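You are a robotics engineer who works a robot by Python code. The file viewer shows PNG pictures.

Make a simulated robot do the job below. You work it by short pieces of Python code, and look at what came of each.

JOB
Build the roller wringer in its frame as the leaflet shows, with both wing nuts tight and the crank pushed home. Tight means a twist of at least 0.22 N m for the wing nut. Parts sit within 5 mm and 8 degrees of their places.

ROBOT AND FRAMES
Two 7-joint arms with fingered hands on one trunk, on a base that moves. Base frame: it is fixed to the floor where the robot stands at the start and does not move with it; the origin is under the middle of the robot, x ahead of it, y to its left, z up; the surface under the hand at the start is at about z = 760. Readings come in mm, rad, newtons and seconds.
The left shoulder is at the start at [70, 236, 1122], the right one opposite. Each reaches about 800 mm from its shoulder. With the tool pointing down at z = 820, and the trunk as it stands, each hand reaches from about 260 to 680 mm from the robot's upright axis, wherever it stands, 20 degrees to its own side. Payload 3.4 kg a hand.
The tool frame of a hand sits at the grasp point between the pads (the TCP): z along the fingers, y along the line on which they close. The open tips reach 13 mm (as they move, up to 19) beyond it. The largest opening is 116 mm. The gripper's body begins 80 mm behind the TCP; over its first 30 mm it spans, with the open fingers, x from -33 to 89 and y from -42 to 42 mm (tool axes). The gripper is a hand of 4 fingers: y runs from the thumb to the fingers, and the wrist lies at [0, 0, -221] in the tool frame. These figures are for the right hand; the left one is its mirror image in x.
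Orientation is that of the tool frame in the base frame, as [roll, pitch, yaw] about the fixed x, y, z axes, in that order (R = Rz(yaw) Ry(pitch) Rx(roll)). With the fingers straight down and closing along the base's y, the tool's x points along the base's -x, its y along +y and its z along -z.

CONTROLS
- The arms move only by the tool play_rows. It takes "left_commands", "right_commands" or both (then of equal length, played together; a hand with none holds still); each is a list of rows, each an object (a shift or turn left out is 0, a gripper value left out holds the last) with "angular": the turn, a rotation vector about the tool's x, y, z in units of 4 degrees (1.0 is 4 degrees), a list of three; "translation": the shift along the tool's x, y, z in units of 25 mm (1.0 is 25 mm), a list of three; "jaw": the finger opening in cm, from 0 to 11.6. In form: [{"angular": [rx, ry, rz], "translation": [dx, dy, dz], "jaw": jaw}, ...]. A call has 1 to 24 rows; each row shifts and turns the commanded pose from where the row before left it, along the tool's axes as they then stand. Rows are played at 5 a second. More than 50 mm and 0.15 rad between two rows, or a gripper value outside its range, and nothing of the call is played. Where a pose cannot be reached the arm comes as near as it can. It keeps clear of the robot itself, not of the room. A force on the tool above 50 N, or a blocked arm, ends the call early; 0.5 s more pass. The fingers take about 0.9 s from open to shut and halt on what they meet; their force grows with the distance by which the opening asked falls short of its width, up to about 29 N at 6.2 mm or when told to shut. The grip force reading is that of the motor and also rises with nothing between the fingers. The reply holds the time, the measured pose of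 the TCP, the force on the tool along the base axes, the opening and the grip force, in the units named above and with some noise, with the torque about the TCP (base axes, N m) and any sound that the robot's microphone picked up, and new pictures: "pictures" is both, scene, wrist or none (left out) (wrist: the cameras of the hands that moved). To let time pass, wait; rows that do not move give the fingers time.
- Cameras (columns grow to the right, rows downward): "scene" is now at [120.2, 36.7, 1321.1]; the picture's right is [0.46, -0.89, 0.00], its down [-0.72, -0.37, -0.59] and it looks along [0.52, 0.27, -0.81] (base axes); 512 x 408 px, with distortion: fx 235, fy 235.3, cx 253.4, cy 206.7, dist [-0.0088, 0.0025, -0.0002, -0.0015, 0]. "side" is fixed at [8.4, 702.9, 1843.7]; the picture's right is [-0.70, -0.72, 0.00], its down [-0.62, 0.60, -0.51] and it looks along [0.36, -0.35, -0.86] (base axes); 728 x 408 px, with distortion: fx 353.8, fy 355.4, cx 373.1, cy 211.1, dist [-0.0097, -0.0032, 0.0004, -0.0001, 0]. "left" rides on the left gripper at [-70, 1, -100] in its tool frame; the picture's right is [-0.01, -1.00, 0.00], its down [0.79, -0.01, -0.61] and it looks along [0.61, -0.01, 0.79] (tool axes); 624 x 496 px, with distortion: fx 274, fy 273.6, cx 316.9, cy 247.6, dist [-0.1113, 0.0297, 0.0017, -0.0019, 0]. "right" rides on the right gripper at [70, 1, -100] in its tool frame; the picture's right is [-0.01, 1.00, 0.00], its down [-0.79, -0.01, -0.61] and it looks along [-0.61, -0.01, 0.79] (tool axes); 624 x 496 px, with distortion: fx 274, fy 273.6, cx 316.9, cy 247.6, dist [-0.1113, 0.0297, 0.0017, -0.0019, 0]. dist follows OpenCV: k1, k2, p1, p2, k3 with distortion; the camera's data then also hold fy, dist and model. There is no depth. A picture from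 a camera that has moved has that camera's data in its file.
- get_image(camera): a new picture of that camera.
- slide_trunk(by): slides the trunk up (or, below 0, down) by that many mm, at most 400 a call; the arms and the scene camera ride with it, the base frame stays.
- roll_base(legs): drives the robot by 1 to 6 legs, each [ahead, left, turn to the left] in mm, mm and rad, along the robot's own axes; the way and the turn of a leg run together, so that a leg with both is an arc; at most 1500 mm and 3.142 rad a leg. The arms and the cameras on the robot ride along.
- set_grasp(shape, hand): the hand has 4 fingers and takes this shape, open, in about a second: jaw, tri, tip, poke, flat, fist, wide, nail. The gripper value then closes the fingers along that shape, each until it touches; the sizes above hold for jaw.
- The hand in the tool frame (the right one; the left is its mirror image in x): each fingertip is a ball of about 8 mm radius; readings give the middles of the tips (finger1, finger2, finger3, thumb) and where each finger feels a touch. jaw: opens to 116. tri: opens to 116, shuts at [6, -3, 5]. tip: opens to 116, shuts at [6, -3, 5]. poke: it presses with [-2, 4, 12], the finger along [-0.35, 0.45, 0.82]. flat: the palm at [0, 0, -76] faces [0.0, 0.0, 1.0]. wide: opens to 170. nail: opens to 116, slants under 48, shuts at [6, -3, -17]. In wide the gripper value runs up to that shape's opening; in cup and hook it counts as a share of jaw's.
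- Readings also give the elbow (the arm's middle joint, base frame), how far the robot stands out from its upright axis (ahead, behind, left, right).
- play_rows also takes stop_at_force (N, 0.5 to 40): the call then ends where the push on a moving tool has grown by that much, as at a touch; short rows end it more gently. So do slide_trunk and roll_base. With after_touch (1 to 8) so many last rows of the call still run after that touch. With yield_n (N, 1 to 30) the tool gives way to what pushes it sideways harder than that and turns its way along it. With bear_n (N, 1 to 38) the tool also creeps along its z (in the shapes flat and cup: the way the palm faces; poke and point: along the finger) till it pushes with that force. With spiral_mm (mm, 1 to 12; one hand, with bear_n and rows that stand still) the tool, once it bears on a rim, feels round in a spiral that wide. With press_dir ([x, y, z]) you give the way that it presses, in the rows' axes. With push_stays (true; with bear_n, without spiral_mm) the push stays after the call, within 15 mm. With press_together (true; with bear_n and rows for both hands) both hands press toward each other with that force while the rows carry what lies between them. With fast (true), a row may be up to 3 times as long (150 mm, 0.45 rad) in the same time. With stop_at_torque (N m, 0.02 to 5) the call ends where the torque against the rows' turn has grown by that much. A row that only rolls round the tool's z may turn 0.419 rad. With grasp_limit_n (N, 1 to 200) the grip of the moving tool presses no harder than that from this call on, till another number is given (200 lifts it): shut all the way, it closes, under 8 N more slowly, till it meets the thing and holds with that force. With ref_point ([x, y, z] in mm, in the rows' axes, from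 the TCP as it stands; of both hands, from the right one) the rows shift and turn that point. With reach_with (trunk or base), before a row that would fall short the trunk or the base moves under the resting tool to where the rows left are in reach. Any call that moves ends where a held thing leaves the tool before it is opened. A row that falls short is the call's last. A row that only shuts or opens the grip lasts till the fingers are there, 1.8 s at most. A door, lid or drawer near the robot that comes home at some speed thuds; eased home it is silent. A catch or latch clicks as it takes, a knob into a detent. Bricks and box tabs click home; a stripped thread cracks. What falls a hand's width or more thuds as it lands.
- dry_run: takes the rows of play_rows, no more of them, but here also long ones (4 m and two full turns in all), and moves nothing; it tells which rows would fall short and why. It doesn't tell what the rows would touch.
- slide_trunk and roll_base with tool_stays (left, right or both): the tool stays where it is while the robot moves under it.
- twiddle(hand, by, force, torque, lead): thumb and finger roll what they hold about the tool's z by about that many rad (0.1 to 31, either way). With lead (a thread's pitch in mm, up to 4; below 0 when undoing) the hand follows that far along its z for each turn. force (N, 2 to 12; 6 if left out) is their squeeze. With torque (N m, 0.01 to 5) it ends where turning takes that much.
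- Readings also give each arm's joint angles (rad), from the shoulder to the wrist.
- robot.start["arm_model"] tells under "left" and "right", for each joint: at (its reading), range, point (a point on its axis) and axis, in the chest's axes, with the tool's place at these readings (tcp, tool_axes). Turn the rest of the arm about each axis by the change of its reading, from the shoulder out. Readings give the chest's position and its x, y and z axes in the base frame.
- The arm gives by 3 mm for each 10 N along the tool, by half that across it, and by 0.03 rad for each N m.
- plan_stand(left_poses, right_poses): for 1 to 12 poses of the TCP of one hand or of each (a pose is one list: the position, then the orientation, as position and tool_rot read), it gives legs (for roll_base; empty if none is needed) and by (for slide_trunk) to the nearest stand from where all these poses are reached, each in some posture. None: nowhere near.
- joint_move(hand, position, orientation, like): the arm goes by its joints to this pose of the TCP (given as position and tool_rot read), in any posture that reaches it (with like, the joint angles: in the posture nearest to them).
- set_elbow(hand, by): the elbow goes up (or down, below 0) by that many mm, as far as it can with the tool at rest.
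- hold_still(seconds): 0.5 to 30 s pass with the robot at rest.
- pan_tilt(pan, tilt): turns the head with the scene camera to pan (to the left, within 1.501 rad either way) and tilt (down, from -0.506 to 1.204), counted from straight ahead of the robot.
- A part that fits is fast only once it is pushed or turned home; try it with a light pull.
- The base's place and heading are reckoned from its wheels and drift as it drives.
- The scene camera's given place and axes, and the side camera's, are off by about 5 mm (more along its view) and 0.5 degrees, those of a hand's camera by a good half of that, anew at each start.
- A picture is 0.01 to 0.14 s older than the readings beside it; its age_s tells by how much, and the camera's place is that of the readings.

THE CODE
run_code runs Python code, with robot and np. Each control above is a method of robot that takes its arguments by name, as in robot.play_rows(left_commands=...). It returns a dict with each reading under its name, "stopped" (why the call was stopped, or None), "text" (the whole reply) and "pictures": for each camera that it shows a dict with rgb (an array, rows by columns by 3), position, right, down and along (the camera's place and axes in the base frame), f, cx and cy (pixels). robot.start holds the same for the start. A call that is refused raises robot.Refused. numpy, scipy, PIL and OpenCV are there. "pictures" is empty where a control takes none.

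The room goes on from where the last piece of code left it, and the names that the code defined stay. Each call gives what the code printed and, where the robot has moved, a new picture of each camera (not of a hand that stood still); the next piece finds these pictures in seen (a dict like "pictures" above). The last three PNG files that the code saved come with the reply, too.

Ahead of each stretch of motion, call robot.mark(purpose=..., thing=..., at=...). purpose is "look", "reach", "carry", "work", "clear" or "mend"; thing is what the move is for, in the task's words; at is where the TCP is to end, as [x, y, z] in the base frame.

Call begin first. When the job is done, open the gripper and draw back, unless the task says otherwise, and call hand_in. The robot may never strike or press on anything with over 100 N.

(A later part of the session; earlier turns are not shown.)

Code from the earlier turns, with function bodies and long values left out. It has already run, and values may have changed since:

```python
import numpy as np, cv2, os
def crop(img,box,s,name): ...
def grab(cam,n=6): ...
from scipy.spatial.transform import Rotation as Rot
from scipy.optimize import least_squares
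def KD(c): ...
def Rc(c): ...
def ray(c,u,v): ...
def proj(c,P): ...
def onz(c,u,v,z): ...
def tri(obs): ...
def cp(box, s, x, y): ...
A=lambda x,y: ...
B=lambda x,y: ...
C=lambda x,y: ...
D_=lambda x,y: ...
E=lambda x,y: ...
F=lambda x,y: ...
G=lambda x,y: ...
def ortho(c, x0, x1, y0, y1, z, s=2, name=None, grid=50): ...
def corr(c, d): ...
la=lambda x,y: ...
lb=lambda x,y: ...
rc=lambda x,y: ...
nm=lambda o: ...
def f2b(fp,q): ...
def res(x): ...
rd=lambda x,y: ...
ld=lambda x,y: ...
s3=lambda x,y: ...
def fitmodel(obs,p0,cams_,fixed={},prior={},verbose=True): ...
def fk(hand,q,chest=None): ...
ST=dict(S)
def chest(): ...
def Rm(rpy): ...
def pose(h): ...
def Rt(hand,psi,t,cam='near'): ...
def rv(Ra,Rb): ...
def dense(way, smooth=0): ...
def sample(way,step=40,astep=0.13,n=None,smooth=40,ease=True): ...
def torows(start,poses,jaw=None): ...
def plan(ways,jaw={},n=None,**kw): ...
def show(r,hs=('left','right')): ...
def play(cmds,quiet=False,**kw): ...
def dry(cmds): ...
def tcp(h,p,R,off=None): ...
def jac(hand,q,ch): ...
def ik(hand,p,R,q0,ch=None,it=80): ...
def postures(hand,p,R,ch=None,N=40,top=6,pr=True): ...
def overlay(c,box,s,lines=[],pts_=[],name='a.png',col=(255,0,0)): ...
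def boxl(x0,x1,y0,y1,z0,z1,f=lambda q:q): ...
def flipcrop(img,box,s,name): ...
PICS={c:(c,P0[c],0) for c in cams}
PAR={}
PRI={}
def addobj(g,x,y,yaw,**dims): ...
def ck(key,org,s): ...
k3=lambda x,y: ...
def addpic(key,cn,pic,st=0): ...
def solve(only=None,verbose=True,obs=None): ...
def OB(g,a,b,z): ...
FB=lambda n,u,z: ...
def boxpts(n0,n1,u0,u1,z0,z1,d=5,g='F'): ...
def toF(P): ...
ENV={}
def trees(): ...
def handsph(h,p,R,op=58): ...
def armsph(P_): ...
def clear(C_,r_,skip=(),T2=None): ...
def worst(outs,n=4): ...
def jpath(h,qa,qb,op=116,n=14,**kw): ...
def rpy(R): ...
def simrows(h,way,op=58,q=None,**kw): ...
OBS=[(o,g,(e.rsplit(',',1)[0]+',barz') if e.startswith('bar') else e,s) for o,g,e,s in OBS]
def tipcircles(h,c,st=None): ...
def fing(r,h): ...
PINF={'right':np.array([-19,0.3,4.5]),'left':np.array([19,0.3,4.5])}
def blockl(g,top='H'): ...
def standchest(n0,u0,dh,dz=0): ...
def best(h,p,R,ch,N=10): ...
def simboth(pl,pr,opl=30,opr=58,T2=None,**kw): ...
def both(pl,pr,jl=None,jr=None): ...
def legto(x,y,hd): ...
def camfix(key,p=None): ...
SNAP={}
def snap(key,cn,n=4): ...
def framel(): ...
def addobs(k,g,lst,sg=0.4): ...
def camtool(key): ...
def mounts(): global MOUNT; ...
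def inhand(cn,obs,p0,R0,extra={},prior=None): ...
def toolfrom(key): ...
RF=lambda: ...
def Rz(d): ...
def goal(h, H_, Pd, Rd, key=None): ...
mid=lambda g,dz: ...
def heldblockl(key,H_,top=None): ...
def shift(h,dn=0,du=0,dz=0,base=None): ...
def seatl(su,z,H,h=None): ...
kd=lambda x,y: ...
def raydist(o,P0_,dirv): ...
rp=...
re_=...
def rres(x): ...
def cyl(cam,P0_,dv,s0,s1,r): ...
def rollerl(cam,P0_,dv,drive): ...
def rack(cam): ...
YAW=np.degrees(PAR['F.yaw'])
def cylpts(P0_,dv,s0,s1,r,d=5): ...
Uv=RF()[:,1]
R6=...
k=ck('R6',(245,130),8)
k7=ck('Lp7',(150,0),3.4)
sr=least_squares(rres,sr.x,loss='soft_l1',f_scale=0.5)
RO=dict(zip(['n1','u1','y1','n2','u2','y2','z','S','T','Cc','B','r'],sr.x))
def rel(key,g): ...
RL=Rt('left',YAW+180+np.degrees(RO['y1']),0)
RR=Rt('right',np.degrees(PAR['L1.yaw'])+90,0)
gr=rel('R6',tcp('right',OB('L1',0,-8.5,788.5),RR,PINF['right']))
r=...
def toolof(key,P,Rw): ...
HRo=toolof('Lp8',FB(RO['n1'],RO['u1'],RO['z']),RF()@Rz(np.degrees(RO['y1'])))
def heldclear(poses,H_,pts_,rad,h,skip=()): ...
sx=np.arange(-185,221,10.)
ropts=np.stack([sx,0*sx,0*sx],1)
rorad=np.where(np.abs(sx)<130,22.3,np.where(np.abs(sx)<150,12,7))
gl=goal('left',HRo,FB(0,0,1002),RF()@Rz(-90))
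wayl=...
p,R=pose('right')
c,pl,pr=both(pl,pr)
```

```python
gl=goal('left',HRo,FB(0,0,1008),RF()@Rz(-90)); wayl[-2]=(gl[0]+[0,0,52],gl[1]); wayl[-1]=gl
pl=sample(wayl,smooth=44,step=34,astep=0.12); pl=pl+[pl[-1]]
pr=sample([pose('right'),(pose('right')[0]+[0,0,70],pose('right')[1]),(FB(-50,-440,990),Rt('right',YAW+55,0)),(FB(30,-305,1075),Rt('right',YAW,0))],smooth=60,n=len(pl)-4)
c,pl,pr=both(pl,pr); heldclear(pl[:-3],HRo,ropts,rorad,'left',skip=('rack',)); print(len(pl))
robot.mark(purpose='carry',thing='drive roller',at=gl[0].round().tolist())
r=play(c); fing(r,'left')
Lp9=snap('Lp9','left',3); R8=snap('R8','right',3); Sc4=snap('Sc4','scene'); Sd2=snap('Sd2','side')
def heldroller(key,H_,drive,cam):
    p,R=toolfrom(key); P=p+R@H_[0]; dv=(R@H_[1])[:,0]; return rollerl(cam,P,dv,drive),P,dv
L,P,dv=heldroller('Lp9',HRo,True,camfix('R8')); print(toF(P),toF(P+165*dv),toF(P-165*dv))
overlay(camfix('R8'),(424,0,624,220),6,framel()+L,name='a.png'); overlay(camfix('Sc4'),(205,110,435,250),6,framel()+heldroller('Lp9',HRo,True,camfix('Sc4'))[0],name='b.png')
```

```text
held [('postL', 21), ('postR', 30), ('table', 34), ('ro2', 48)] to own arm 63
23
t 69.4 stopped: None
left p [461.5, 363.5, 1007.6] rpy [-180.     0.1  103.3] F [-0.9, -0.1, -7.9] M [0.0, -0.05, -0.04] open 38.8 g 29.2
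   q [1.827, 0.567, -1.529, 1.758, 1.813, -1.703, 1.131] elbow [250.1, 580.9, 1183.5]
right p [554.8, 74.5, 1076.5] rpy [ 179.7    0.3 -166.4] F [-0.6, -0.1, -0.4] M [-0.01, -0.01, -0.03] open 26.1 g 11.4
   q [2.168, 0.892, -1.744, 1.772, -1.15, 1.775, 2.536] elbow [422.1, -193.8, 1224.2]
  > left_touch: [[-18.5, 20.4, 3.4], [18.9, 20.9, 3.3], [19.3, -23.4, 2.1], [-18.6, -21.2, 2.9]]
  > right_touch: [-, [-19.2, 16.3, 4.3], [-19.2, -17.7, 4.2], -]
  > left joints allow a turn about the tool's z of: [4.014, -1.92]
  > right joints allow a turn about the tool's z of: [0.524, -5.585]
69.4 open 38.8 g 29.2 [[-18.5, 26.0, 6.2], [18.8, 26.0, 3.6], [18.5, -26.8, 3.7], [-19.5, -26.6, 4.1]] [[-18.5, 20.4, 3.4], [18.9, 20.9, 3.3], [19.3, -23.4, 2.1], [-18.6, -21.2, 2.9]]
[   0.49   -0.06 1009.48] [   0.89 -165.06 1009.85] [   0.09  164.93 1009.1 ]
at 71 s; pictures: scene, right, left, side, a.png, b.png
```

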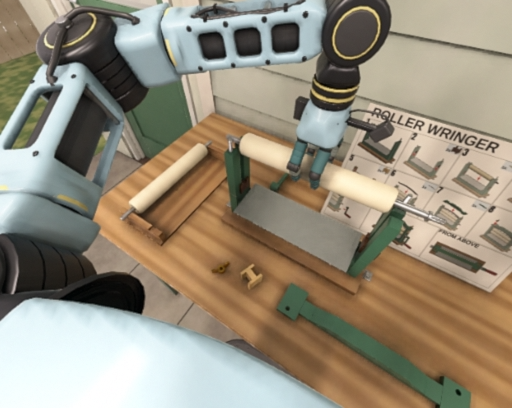

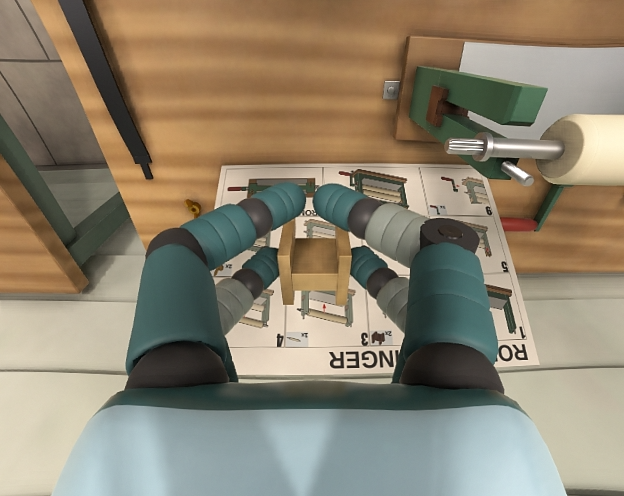

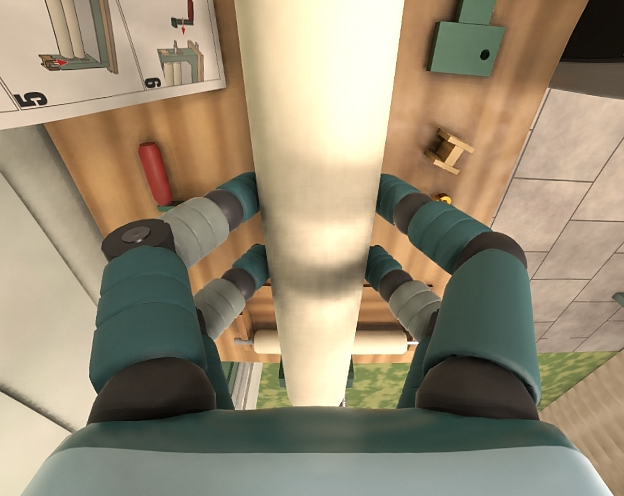

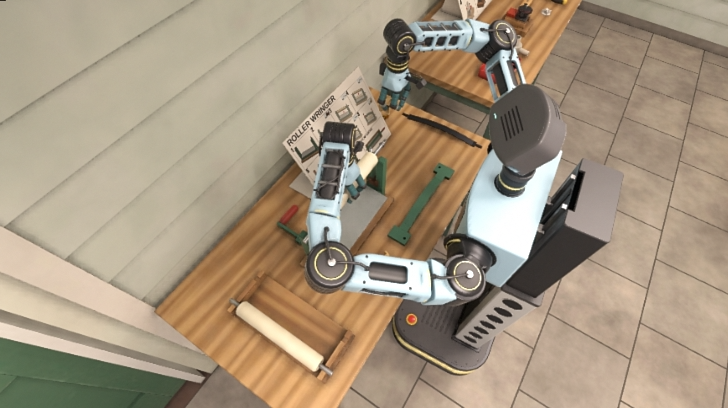

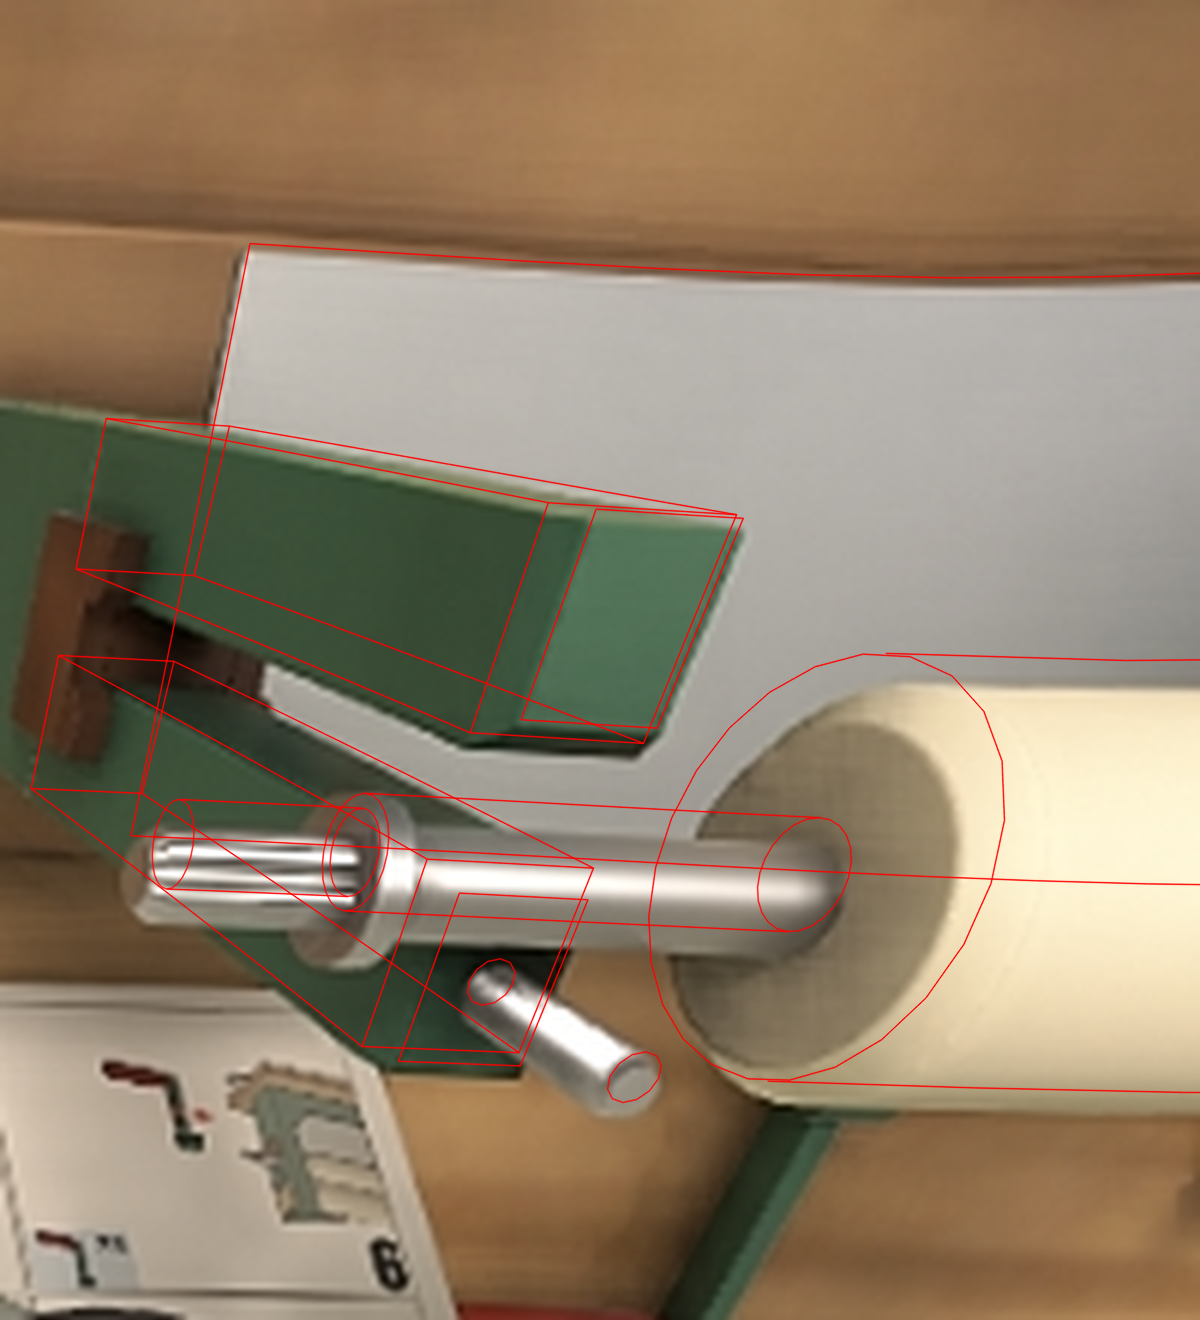

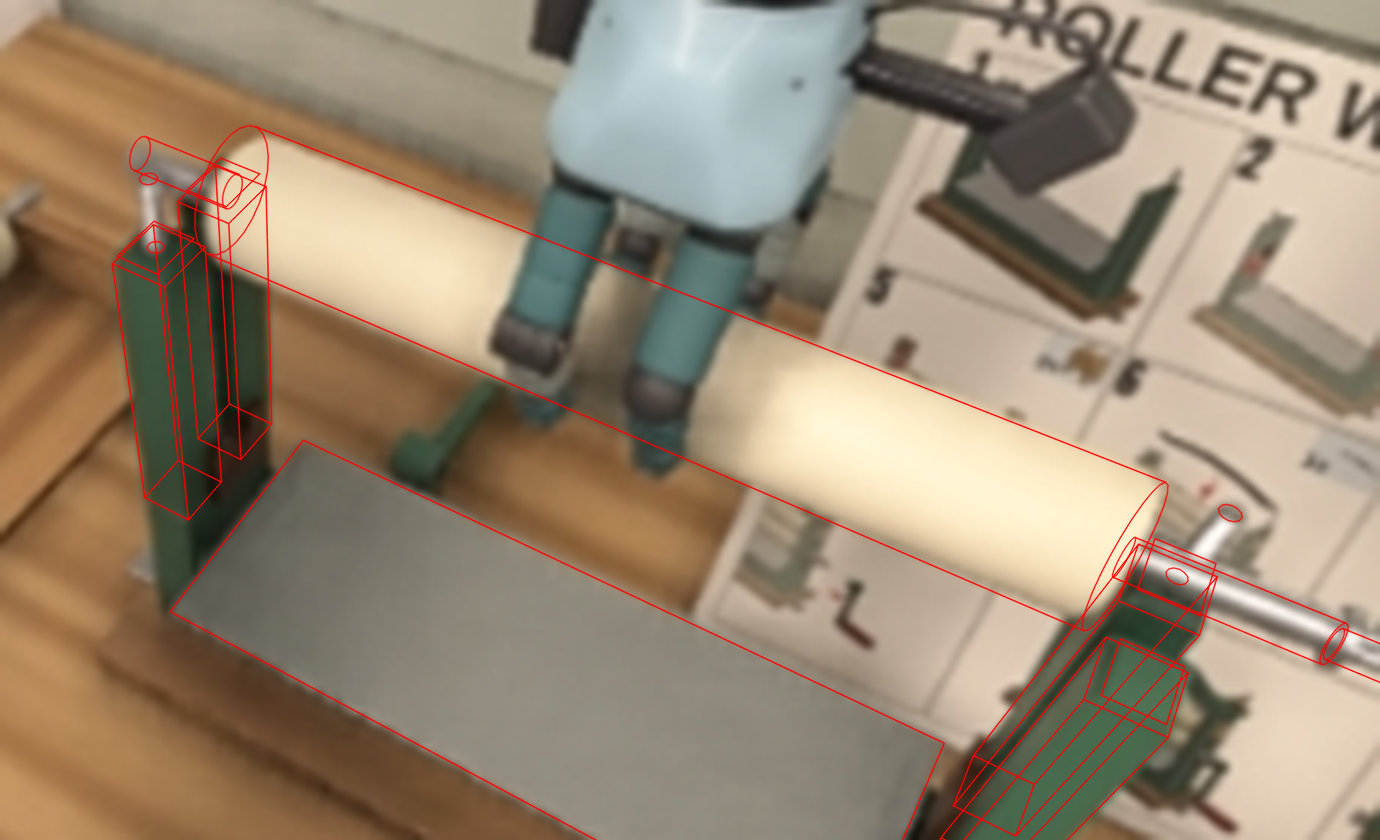

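```python
overlay(camfix('Lp9'),(255,330,375,420),11,framel(),name='a.png'); crop(R8['rgb'],(424,70,624,200),7,'b.png'); crop(Sc4['rgb'],(215,120,295,190),14,'c.png')
def edges(key,rows,c0,c1,thr=None):
    # strongest horizontal colour step between columns c0..c1 in each row
    im=cv2.GaussianBlur(PICS[key][1]['rgb'].astype(np.float32),(0,0),0.7); out=[]
    for r_ in rows:
        a=c0(r_) if callable(c0) else c0; b=c1(r_) if callable(c1) else c1; a,b=int(a),int(b)
        g=np.linalg.norm(np.diff(im[r_-1:r_+2,a:b].mean(0),axis=0),axis=1); i=int(np.argmax(g[1:-1]))+1
        d=0.5*(g[i-1]-g[i+1])/(g[i-1]-2*g[i]+g[i+1]); out.append((key,a+i+0.5+d,float(r_)))
    return out
def rolledges(key):
    lx=lambda r_:237+(290-237)*r_/400; rx=lambda r_:404+(345-404)*r_/400; rows=[10,50,90,130,160,330,345,360]
    return edges(key,rows,lambda r_:lx(r_)-7,lambda r_:lx(r_)+7)+edges(key,rows,lambda r_:rx(r_)-7,lambda r_:rx(r_)+7)
E9=rolledges('Lp9'); print(np.round([e[1:] for e in E9],1).tolist())
```

```text
[[235.0, 10.0], [239.6, 50.0], [244.5, 90.0], [249.5, 130.0], [253.1, 160.0], [277.0, 330.0], [279.4, 345.0], [281.7, 360.0], [402.5, 10.0], [397.4, 50.0], [392.1, 90.0], [386.5, 130.0], [382.4, 160.0], [355.4, 330.0], [352.6, 345.0], [349.8, 360.0]]
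at 71 s; pictures: a.png, b.png, c.png
```

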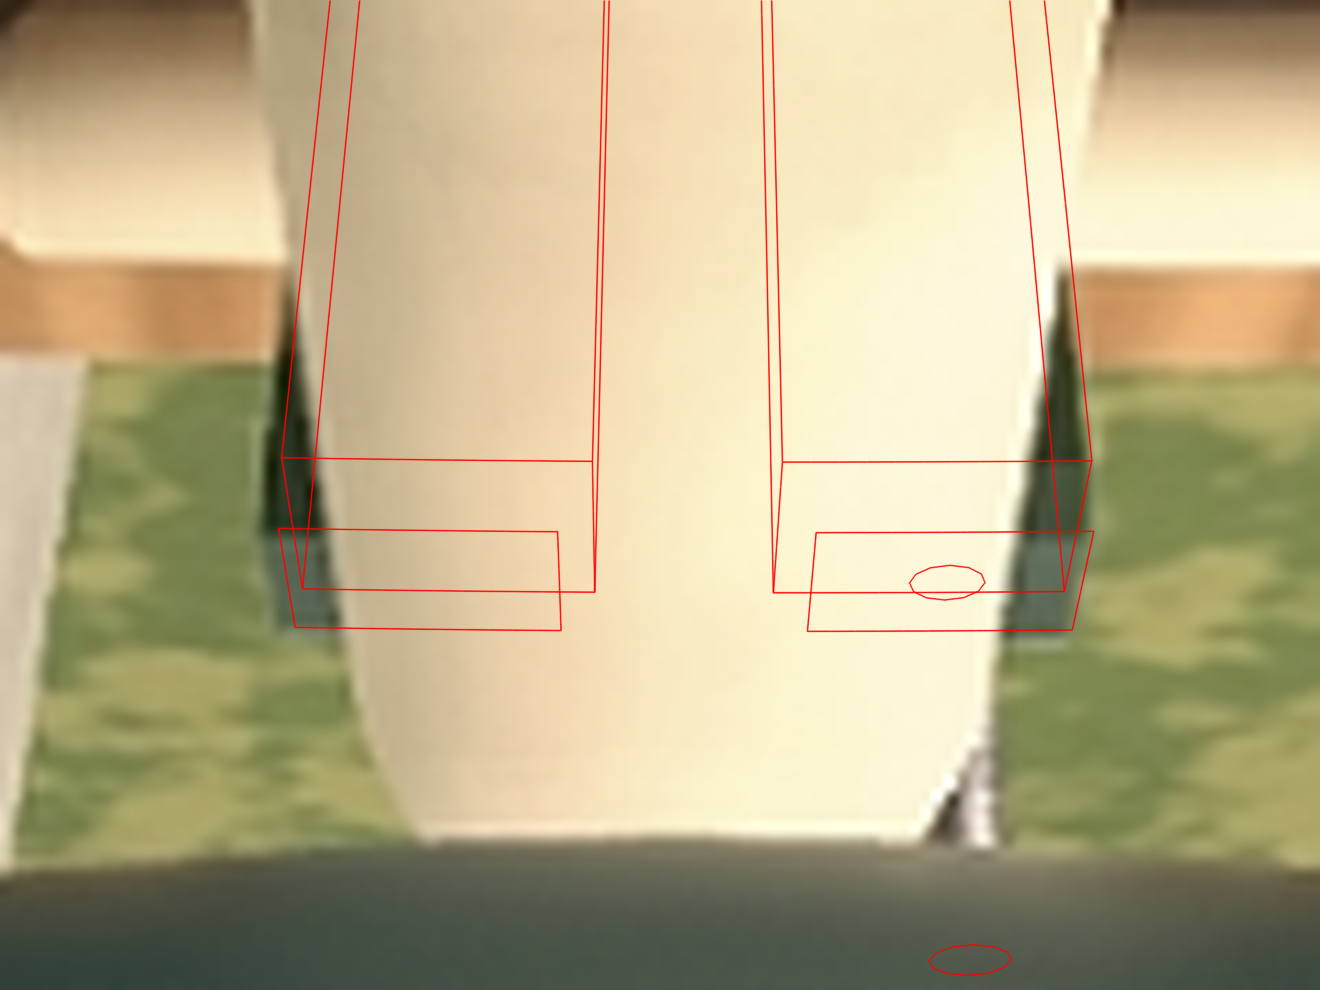

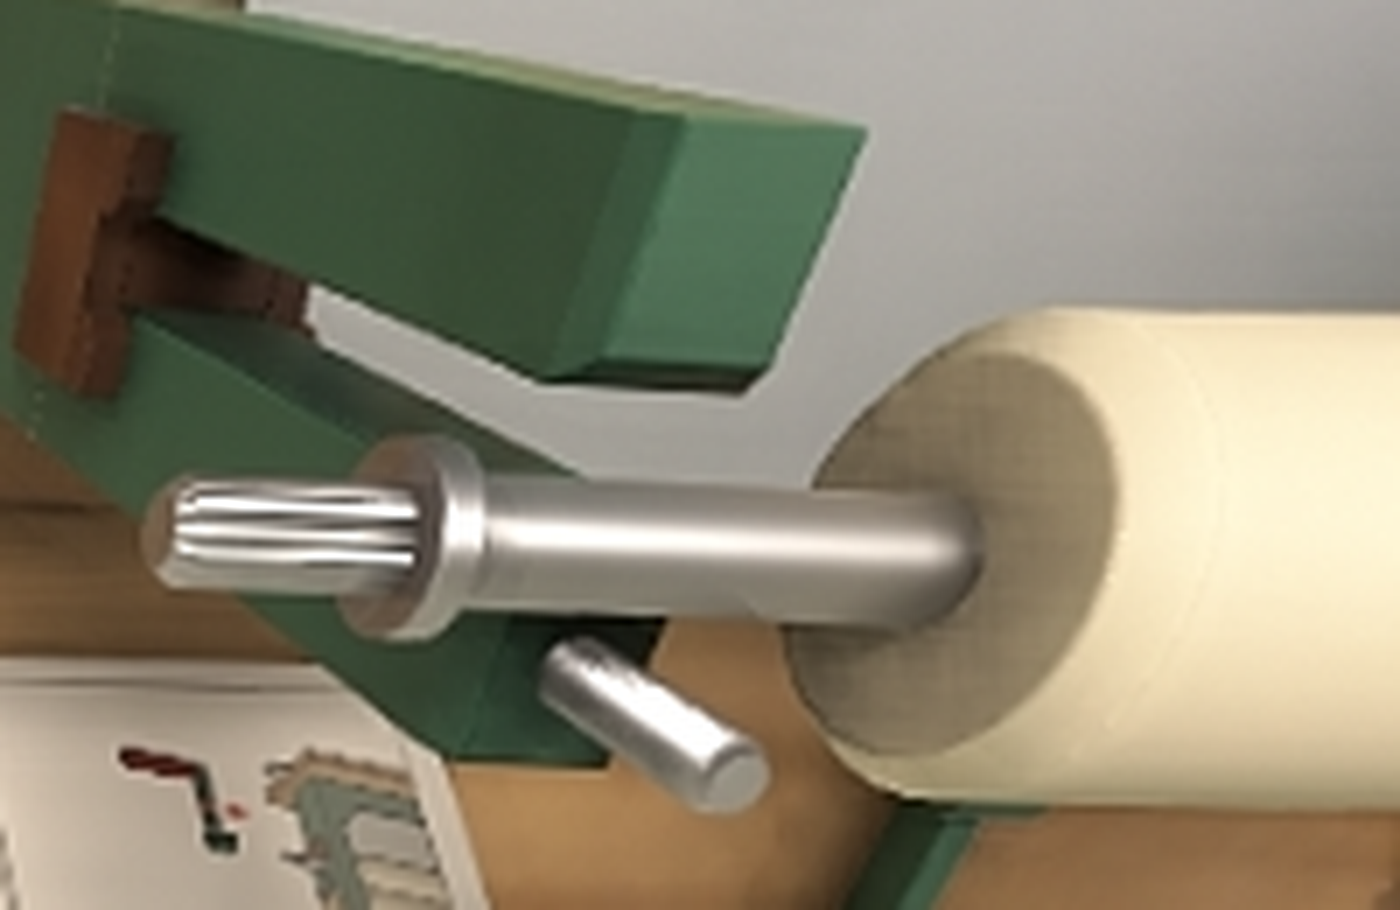

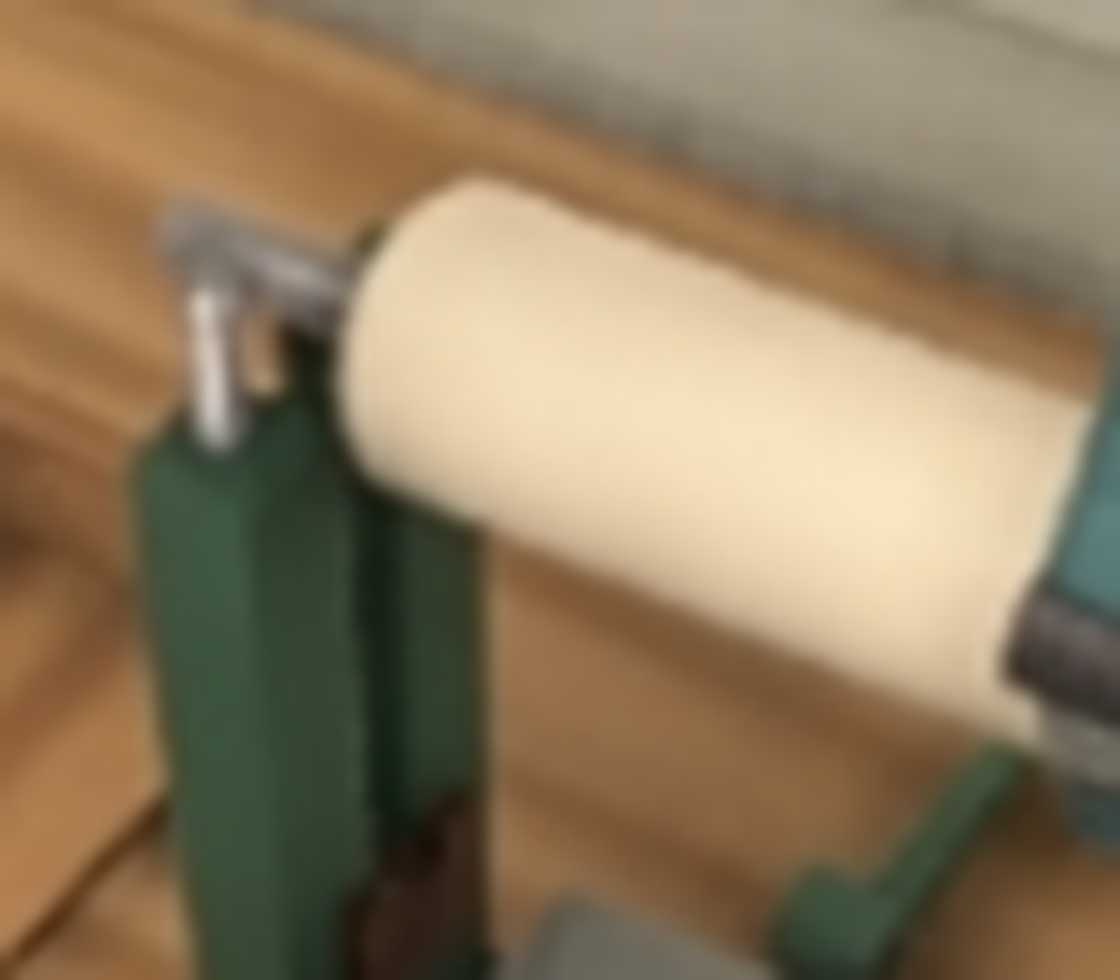

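```python
k8=ck('R8',(424,70),7)
addobs(k8,'F',[((687,118),'-W,-U-t+ch,zt'),((868,130),'-W,-U+t-ch,zt'),((773,367),'-s-ch,-U+t-ch,zt'),((605,358),'-s-ch,-U-t+ch,zt'),((540,378),'-s,-U-t,zt-cv'),((748,396),'-s,-U+t,zt-cv'),((633,110),'-W,-U-t,zt-cv'),((733,780),'ns,-U,zst'),((462,762),'W,-U-t+ch,zt'),((607,768),'W,-U+t-ch,zt')])
addobs(ck('R8',(424,0),6),'F',[((245,250),'-pn,-pu,pz0')])
k9=ck('Lp9',(255,330),11)
addobs(k9,'F',[((261,535),'W,U-t+ch,zt'),((276,640),'W,U+t-ch,zt'),((1093,537),'-W,U-t+ch,zt'),((1070,643),'-W,U+t-ch,zt')])
def loosen(key,sp=1.2,sa=0.003):
    for i in range(6): PRI[f'{key}~{i}']=(0,(sp,sa)[i//3])
def solvepic(*keys):
    for k in keys: loosen(k)
    ob=[o for o in OBS if o[0][0] in keys]; E=solve(only=[k+'~' for k in keys],verbose=False,obs=ob)
    for k in keys: print(k,'adj',np.array([PAR[f'{k}~{i}'] for i in range(3)]),np.degrees([PAR[f'{k}~{i}'] for i in range(3,6)]))
    print('rms',np.sqrt((E**2).mean()).round(2),'max',np.abs(E).max().round(1))
solvepic('R8','Lp9'); CAM={k:camfix(k) for k in PICS}
k4=ck('Sc4',(215,120),14)
def fitroller(edg,pts_,x0=(0,0,1008,0,0),free_r=True,extra=()):
    def rs(x):
        P=FB(*x[:3]); dv=RF()@np.array([x[3],-1,x[4]]); dv/=np.linalg.norm(dv); p=dict(RO); p.update(dict(zip(extra,x[7:]))); r=[]
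        for o,kind,sg in edg: r.append((raydist(o,P,dv)-(x[5] if kind=='b' else x[6]))/sg)
        for o,e,sg in pts_: r+=list((proj(CAM[o[0]],P+dv*eval(e,{},p))-o[1:])/sg)
        r+=[(x[5]-22.2)/0.3,(x[6]-6)/0.3]; return np.array(r)
    so=least_squares(rs,list(x0)+[22.2,6]+[RO[e] for e in extra],loss='soft_l1'); x=so.x
    print('centre',x[:3],'right end n,z',x[0]+165*x[3],x[2]+165*x[4],'left end n,z',x[0]-165*x[3],x[2]-165*x[4],'r',x[5:7],dict(zip(extra,x[7:]))); print(so.fun.round(1)); return x
edg=[(e,'b',0.25) for e in E9]+[(k8(*xy),'b',0.3) for xy in[(1100,311),(1390,314),(1000,803),(1390,810)]]+[(k8(*xy),'s',0.3) for xy in[(520,480),(850,491),(520,611),(850,626)]]+[(k4(*xy),'b',1.0) for xy in[(560,205),(1060,400),(420,500),(1000,730)]]
xr=fitroller(edg,[(k8(160,535),'T',0.5),(k8(393,540),'Cc',0.5),(k8(950,555),'B',0.5),(k4(180,235),'-S',0.7)],extra=('T','Cc'))
```

```text
R8 adj [ 0.64 -1.44  0.29] [ 0.07 -0.02  0.05]
Lp9 adj [0.49 0.81 3.05] [ 0.02  0.04 -0.02]
rms 0.47 max 1.4
centre [   1.24    1.09 1008.69] right end n,z 2.0673216184187138 1011.661686194675 left end n,z 0.42077968049398307 1005.7109535403265 r [21.89  5.88] {'T': np.float64(225.38474006663478), 'Cc': np.float64(203.16800241614354)}
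[-0.7 -0.4 -0.5 -0.5 -0.3  0.2  0.1  0.2 -0.3 -0.1 -0.  -0.2  0.   0.4 -0.1 -0.4 -0.1  0.3  0.6  1.3 -0.8  0.2 -0.4  0.5  1.  -0.   0.8 -0.5  0.
 -0.6 -0.   0.2  0.   2.1  0.4  0.  -1.  -0.4]
at 71 s; pictures: none, as the robot has not moved
```

```python
def moverigid(h,Pnow,Rfix,Pto):
    # move the held thing: its point Pnow goes to Pto, turned by Rfix (base axes)
    p,R=pose(h); return Pto+Rfix@(p-Pnow),Rfix@R
def alignrot(a,b):
    a=a/np.linalg.norm(a); b=b/np.linalg.norm(b); w=np.cross(a,b); s=np.linalg.norm(w)
    return Rot.from_rotvec(w/max(s,1e-9)*np.arctan2(s,a@b)).as_matrix()
Rf=alignrot(RF()@np.array([xr[3],-1,xr[4]]),-Uv); Pn=FB(*xr[:3])
pl=[moverigid('left',Pn,Rf,FB(0,0.2,z)) for z in [1005]+list(np.linspace(998,886,12))]
robot.mark(purpose='carry',thing='drive roller down the slots',at=pl[-1][0].round().tolist())
r=play({'left_commands':torows(pose('left'),pl)},stop_at_force=6); fing(r,'left')
R9=snap('R9','right',3); Lp10=snap('Lp10','left',3); Sc5=snap('Sc5','scene')
for i in range(6): PAR[f'R9~{i}']=PAR[f'R8~{i}']
P=FB(0,0,890.2)
overlay(camfix('R9'),(400,40,600,170),7,rollerl(camfix('R9'),P,-Uv,True)+seatl(-1,PAR['zs'],30.2),name='a.png'); overlay(camfix('Sc5'),(205,150,435,290),6,rollerl(camfix('Sc5'),P,-Uv,True),name='b.png');
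```

```text
t 76.6 stopped: None
left p [460.8, 362.7, 888.7] rpy [-179.9   -1.1  102.8] F [0.0, 0.7, -2.1] M [-0.08, -0.01, 0.05] open 38.8 g 29.6
   q [1.637, 0.574, -1.67, 1.826, 1.599, -1.513, 1.161] elbow [253.9, 585.5, 1133.3]
  > left_touch: [[-18.4, 20.7, 2.2], [18.9, 21.3, 2.6], [19.1, -23.4, 3.1], [-18.8, -23.0, 3.0]]
  > right_touch: [-, [-19.5, 17.0, 4.4], [-18.5, -18.5, 3.4], -]
  > left joints allow a turn about the tool's z of: [4.014, -1.745]
76.6 open 38.8 g 29.6 [[-19.5, 24.7, 4.1], [18.8, 26.0, 3.6], [18.5, -26.8, 3.7], [-19.5, -26.6, 4.1]] [[-18.4, 20.7, 2.2], [18.9, 21.3, 2.6], [19.1, -23.4, 3.1], [-18.8, -23.0, 3.0]]
at 78 s; pictures: scene, left, side, a.png, b.png
```

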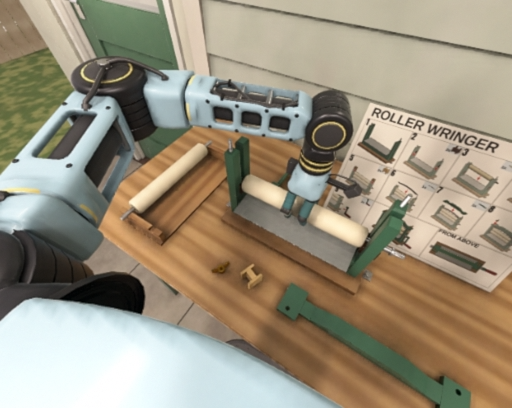

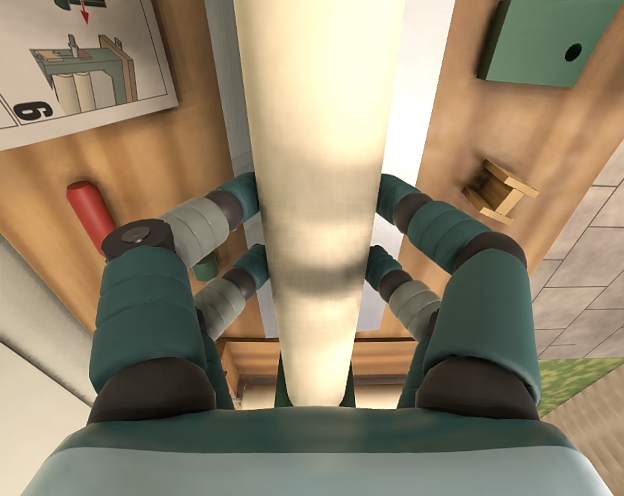

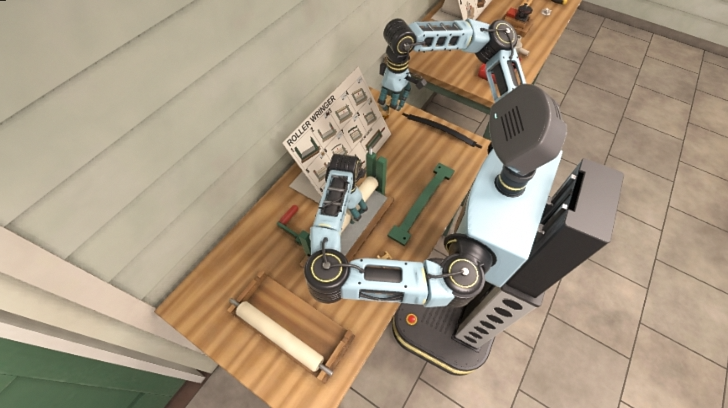

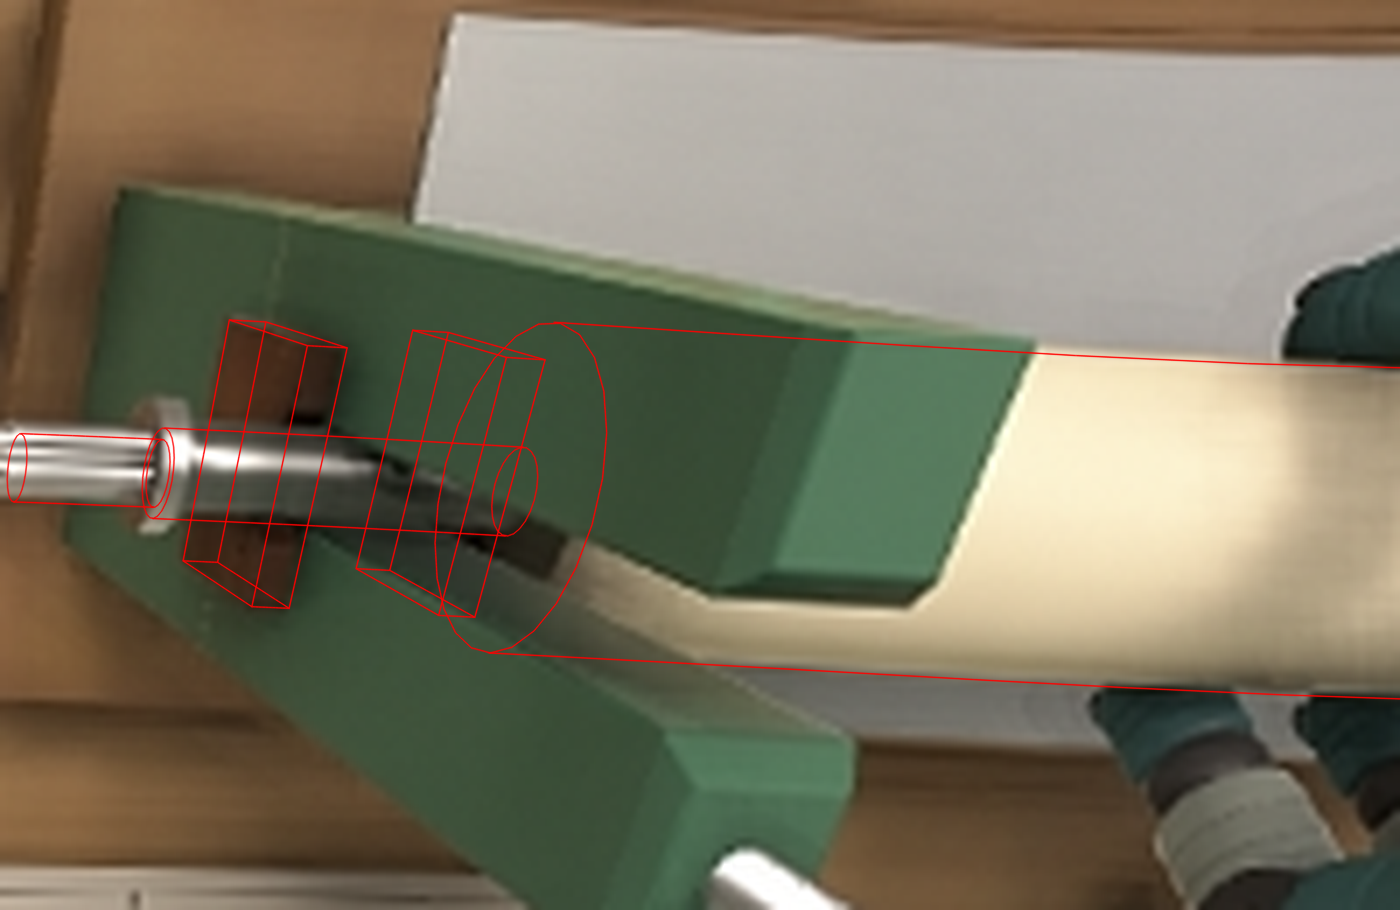

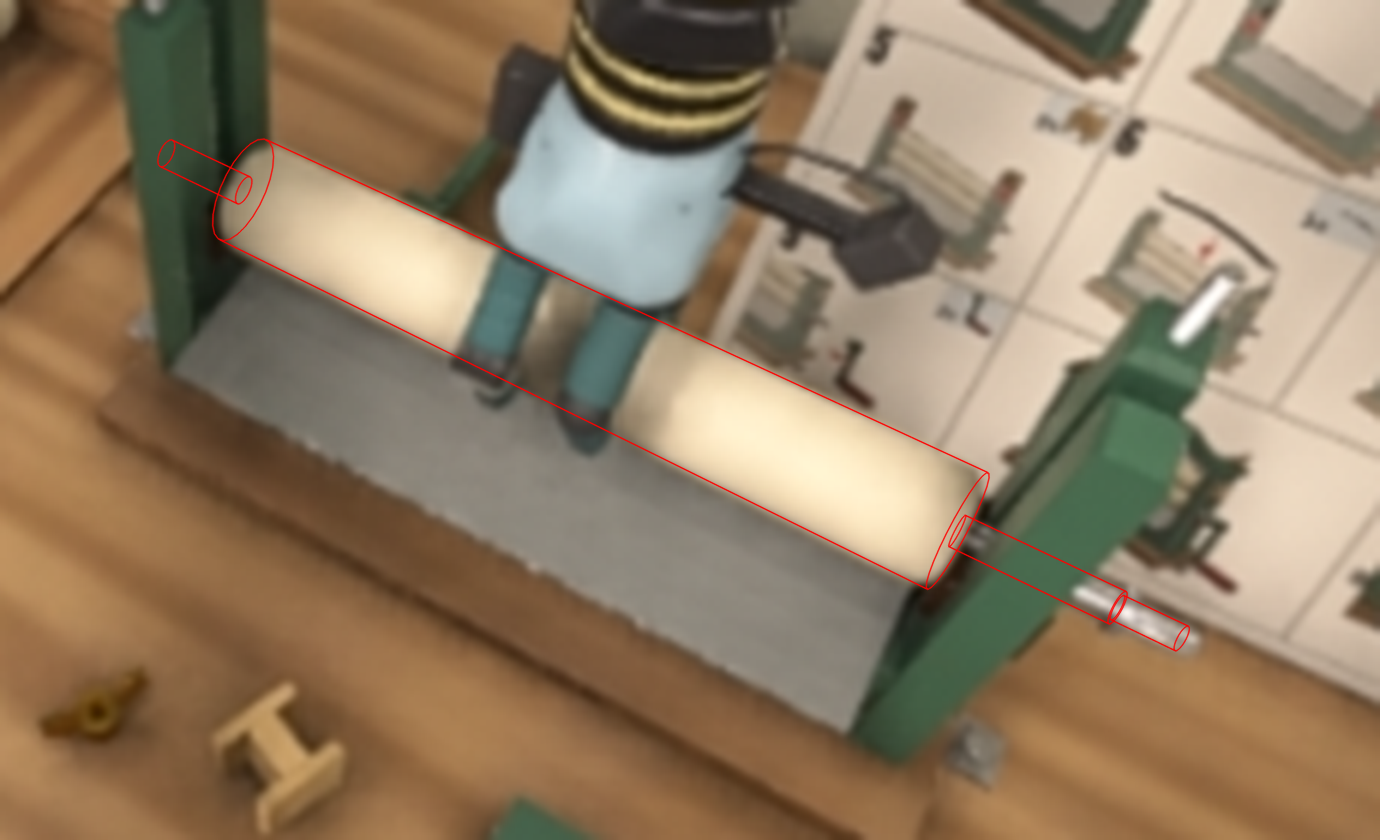

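```python
RO['T']=225.0; RO['Cc']=203.0
ENV['ro1']=np.r_[cylpts(FB(0,0,890),-Uv,-146,146,22),cylpts(FB(0,0,890),-Uv,176,225,7,3)]; trees()
robot.mark(purpose='clear',thing='drive roller',at=(pose('left')[0]+[0,0,60]).round().tolist())
r=play({'left_commands':[{'jaw':6.4}]},quiet=True)
RL=Rt('left',YAW+180+np.degrees(RO['y2']),0); gro=FB(RO['n2'],RO['u2'],801.0)
p,R=pose('left')
pl=sample([pose('left'),(p+[0,0,50],R),(FB(-5,50,1060),Rz(15)@R),(FB(-20,290,1065),Rz(70)@R),(gro+[0,0,150],RL),(gro+[0,0,70],RL)],smooth=60)
c={'left_commands':torows(pose('left'),pl)}; simboth(pl,[pose('right')]*len(pl),opl=64,opr=32); rr=dry(c)
if 'every row' in rr['text']:
    robot.mark(purpose='reach',thing='upper roller',at=(gro+[0,0,70]).round().tolist())
    r=play(c); Lp11=snap('Lp11','left',3)
    cam=camfix('Lp11'); overlay(cam,(200,0,440,380),3.6,rollerl(cam,FB(RO['n2'],RO['u2'],RO['z']),RF()@[np.cos(RO['y2']),np.sin(RO['y2']),0],False),name='a.png')
```

```text
ikerr [0. 0.] arms apart 181 
 L [('ro1', 12), ('postL', 30), ('ro2', 47), ('plate', 51)] [ 1.67  1.41 -1.77  1.56  1.59 -1.47  1.63] 
 R [('postR', 117), ('ro1', 177), ('leaflet', 199), ('plate', 258)] [ 2.16  0.88 -1.75  1.76 -1.15  1.77  2.54]
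19 rows; every row is in reach
left fingertips at the last pose, as now bent (base frame): [[351.0, 787.0, 861.0], [314.0, 779.0, 861.0], [332.0, 701.0, 862.0], [369.0, 709.0, 862.0]]
t 85.3 stopped: None
left p [342.6, 743.5, 864.8] rpy [-179.8    0.3 -167. ] F [-0.3, 0.8, -0.4] M [-0.02, 0.02, 0.04] open 63.6 g 0.1
   q [1.607, 1.415, -1.714, 1.567, 1.58, -1.456, 1.635] elbow [45.7, 665.9, 1120.9]
  > right_touch: [-, [-18.9, 17.3, 3.6], [-19.2, -17.9, 3.9], -]
  > left joints allow a turn about the tool's z of: [4.538, -1.222]
at 86 s; pictures: scene, left, side, a.png
```

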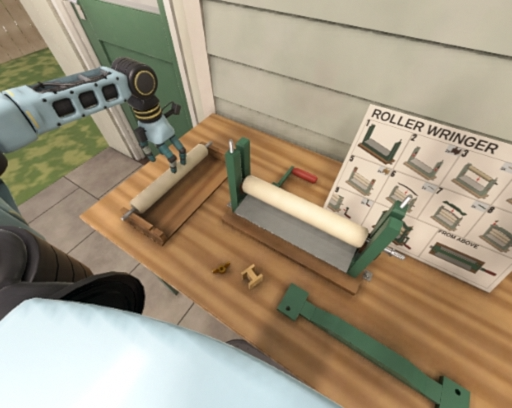

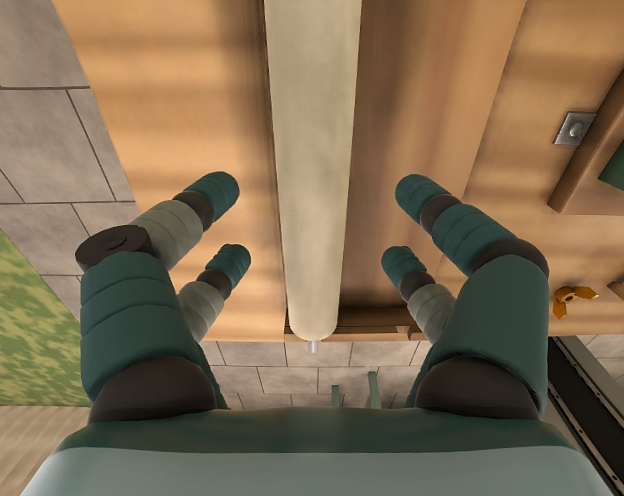

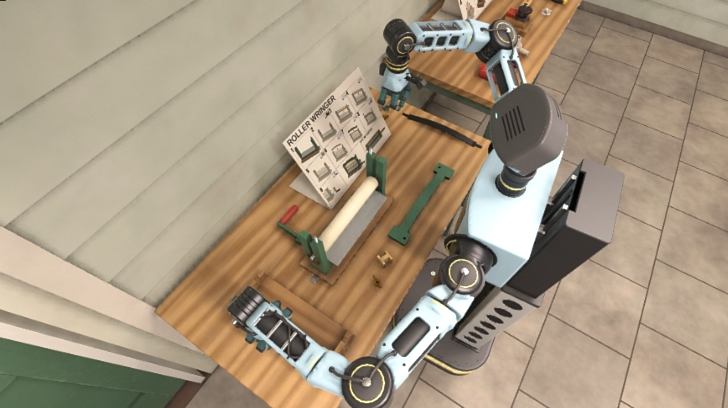

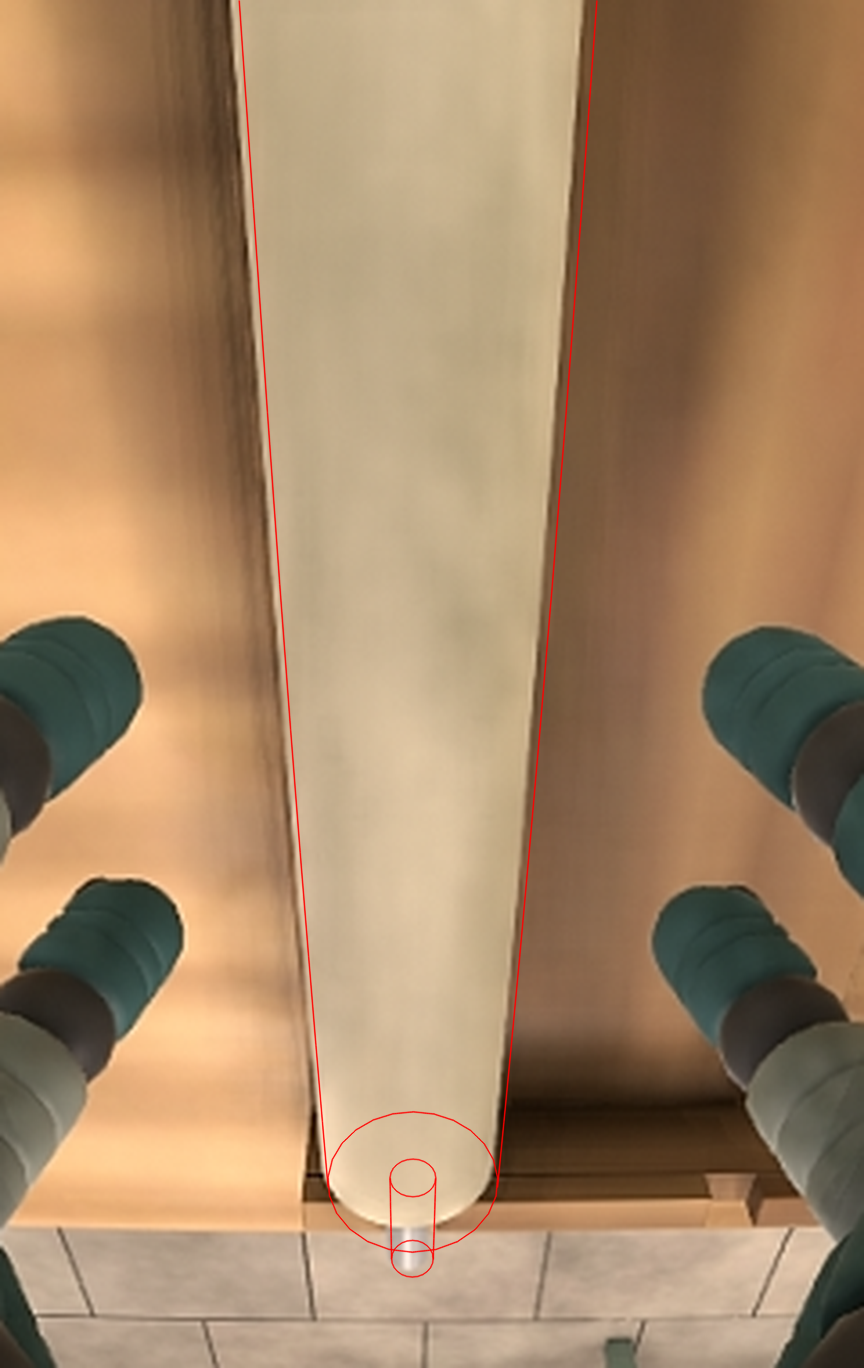

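```python
RO['u2']+=1.2; RO['z']=801.0
gl=rel('Lp11',(FB(RO['n2'],RO['u2'],800.0),RL))
robot.mark(purpose='reach',thing='upper roller',at=gl[0].round().tolist())
c=plan({'left':[gl]},step=22); c['left_commands']+=[{},{'jaw':0}]
r=play(c); fing(r,'left'); Lp12=snap('Lp12','left',2)
HR2=toolof('Lp12',FB(RO['n2'],RO['u2'],RO['z']),RF()@Rz(np.degrees(RO['y2']))); print(HR2[0],Rot.from_matrix(HR2[1]).as_euler('xyz',degrees=True))
if r.get('left_touch') and all(t is not None for t in r['left_touch']):
    ENV.pop('ro2'); trees()
    gl=goal('left',HR2,FB(0,0,1008),RF()@Rz(-90)); p,R=pose('left')
    wayl=[pose('left'),(p+[0,0,60],R),(FB(-25,350,1000),R),(FB(-15,270,1075),Rz(-25)@R),(FB(0,60,1075),Rz(-85)@R),(gl[0]+[0,0,52],gl[1]),gl]
    pl=sample(wayl,smooth=44,step=36,astep=0.12); pl=pl+[pl[-1]]
    c={'left_commands':torows(pose('left'),pl)}; simboth(pl,[pose('right')]*len(pl),opl=40,opr=32); heldclear(pl[:-3],HR2,ropts[:-3],rorad[:-3],'left',skip=('rack',)); rr=dry(c)
```

```text
t 89.4 stopped: None
left p [339.2, 744.7, 800.3] rpy [ 179.9   -0.4 -167.1] F [1.4, -2.8, 0.1] M [0.02, 0.04, 0.03] open 39.6 g 28.9
   q [1.475, 1.375, -1.761, 1.517, 1.564, -1.29, 1.628] elbow [55.1, 665.5, 1104.6]
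  > left_mean force: [0.28, -0.38, 0.02]
  > left_touch: [[-18.6, 22.1, 4.7], [18.6, 22.0, 4.0], [18.5, -22.2, 4.0], [-18.7, -22.1, 3.3]]
  > right_mean force: [-0.04, 0.05, -0.04]
  > right_touch: [-, [-19.0, 16.8, 4.2], [-18.7, -17.7, 4.1], -]
  > left joints allow a turn about the tool's z of: [4.538, -1.222]
89.4 open 39.6 g 28.9 [[-19.4, 26.8, 4.8], [18.7, 26.7, 4.6], [18.8, -27.0, 3.4], [-18.6, -26.7, 1.5]] [[-18.6, 22.1, 4.7], [18.6, 22.0, 4.0], [18.5, -22.2, 4.0], [-18.7, -22.1, 3.3]]
[-1.08 -0.35 -0.45] [179.74   0.28 179.96]
ikerr [0. 0.] arms apart 169 
 L [('rack', 37), ('postL', 42), ('table', 44), ('ro1', 86)] [ 1.76  0.57 -1.47  1.76  1.76 -1.74  1.13] 
 R [('postR', 116), ('ro1', 178), ('leaflet', 200), ('plate', 258)] [ 2.16  0.88 -1.75  1.76 -1.15  1.77  2.54]
held [('postL', 21), ('postR', 30), ('table', 35), ('ro1', 121)] to own arm 65
23 rows; every row is in reach
left fingertips at the last pose, as now bent (base frame): [[490.0, 357.0, 1005.0], [481.0, 394.0, 1006.0], [428.0, 381.0, 1006.0], [437.0, 344.0, 1007.0]]
at 90 s; pictures: scene, left, side
```

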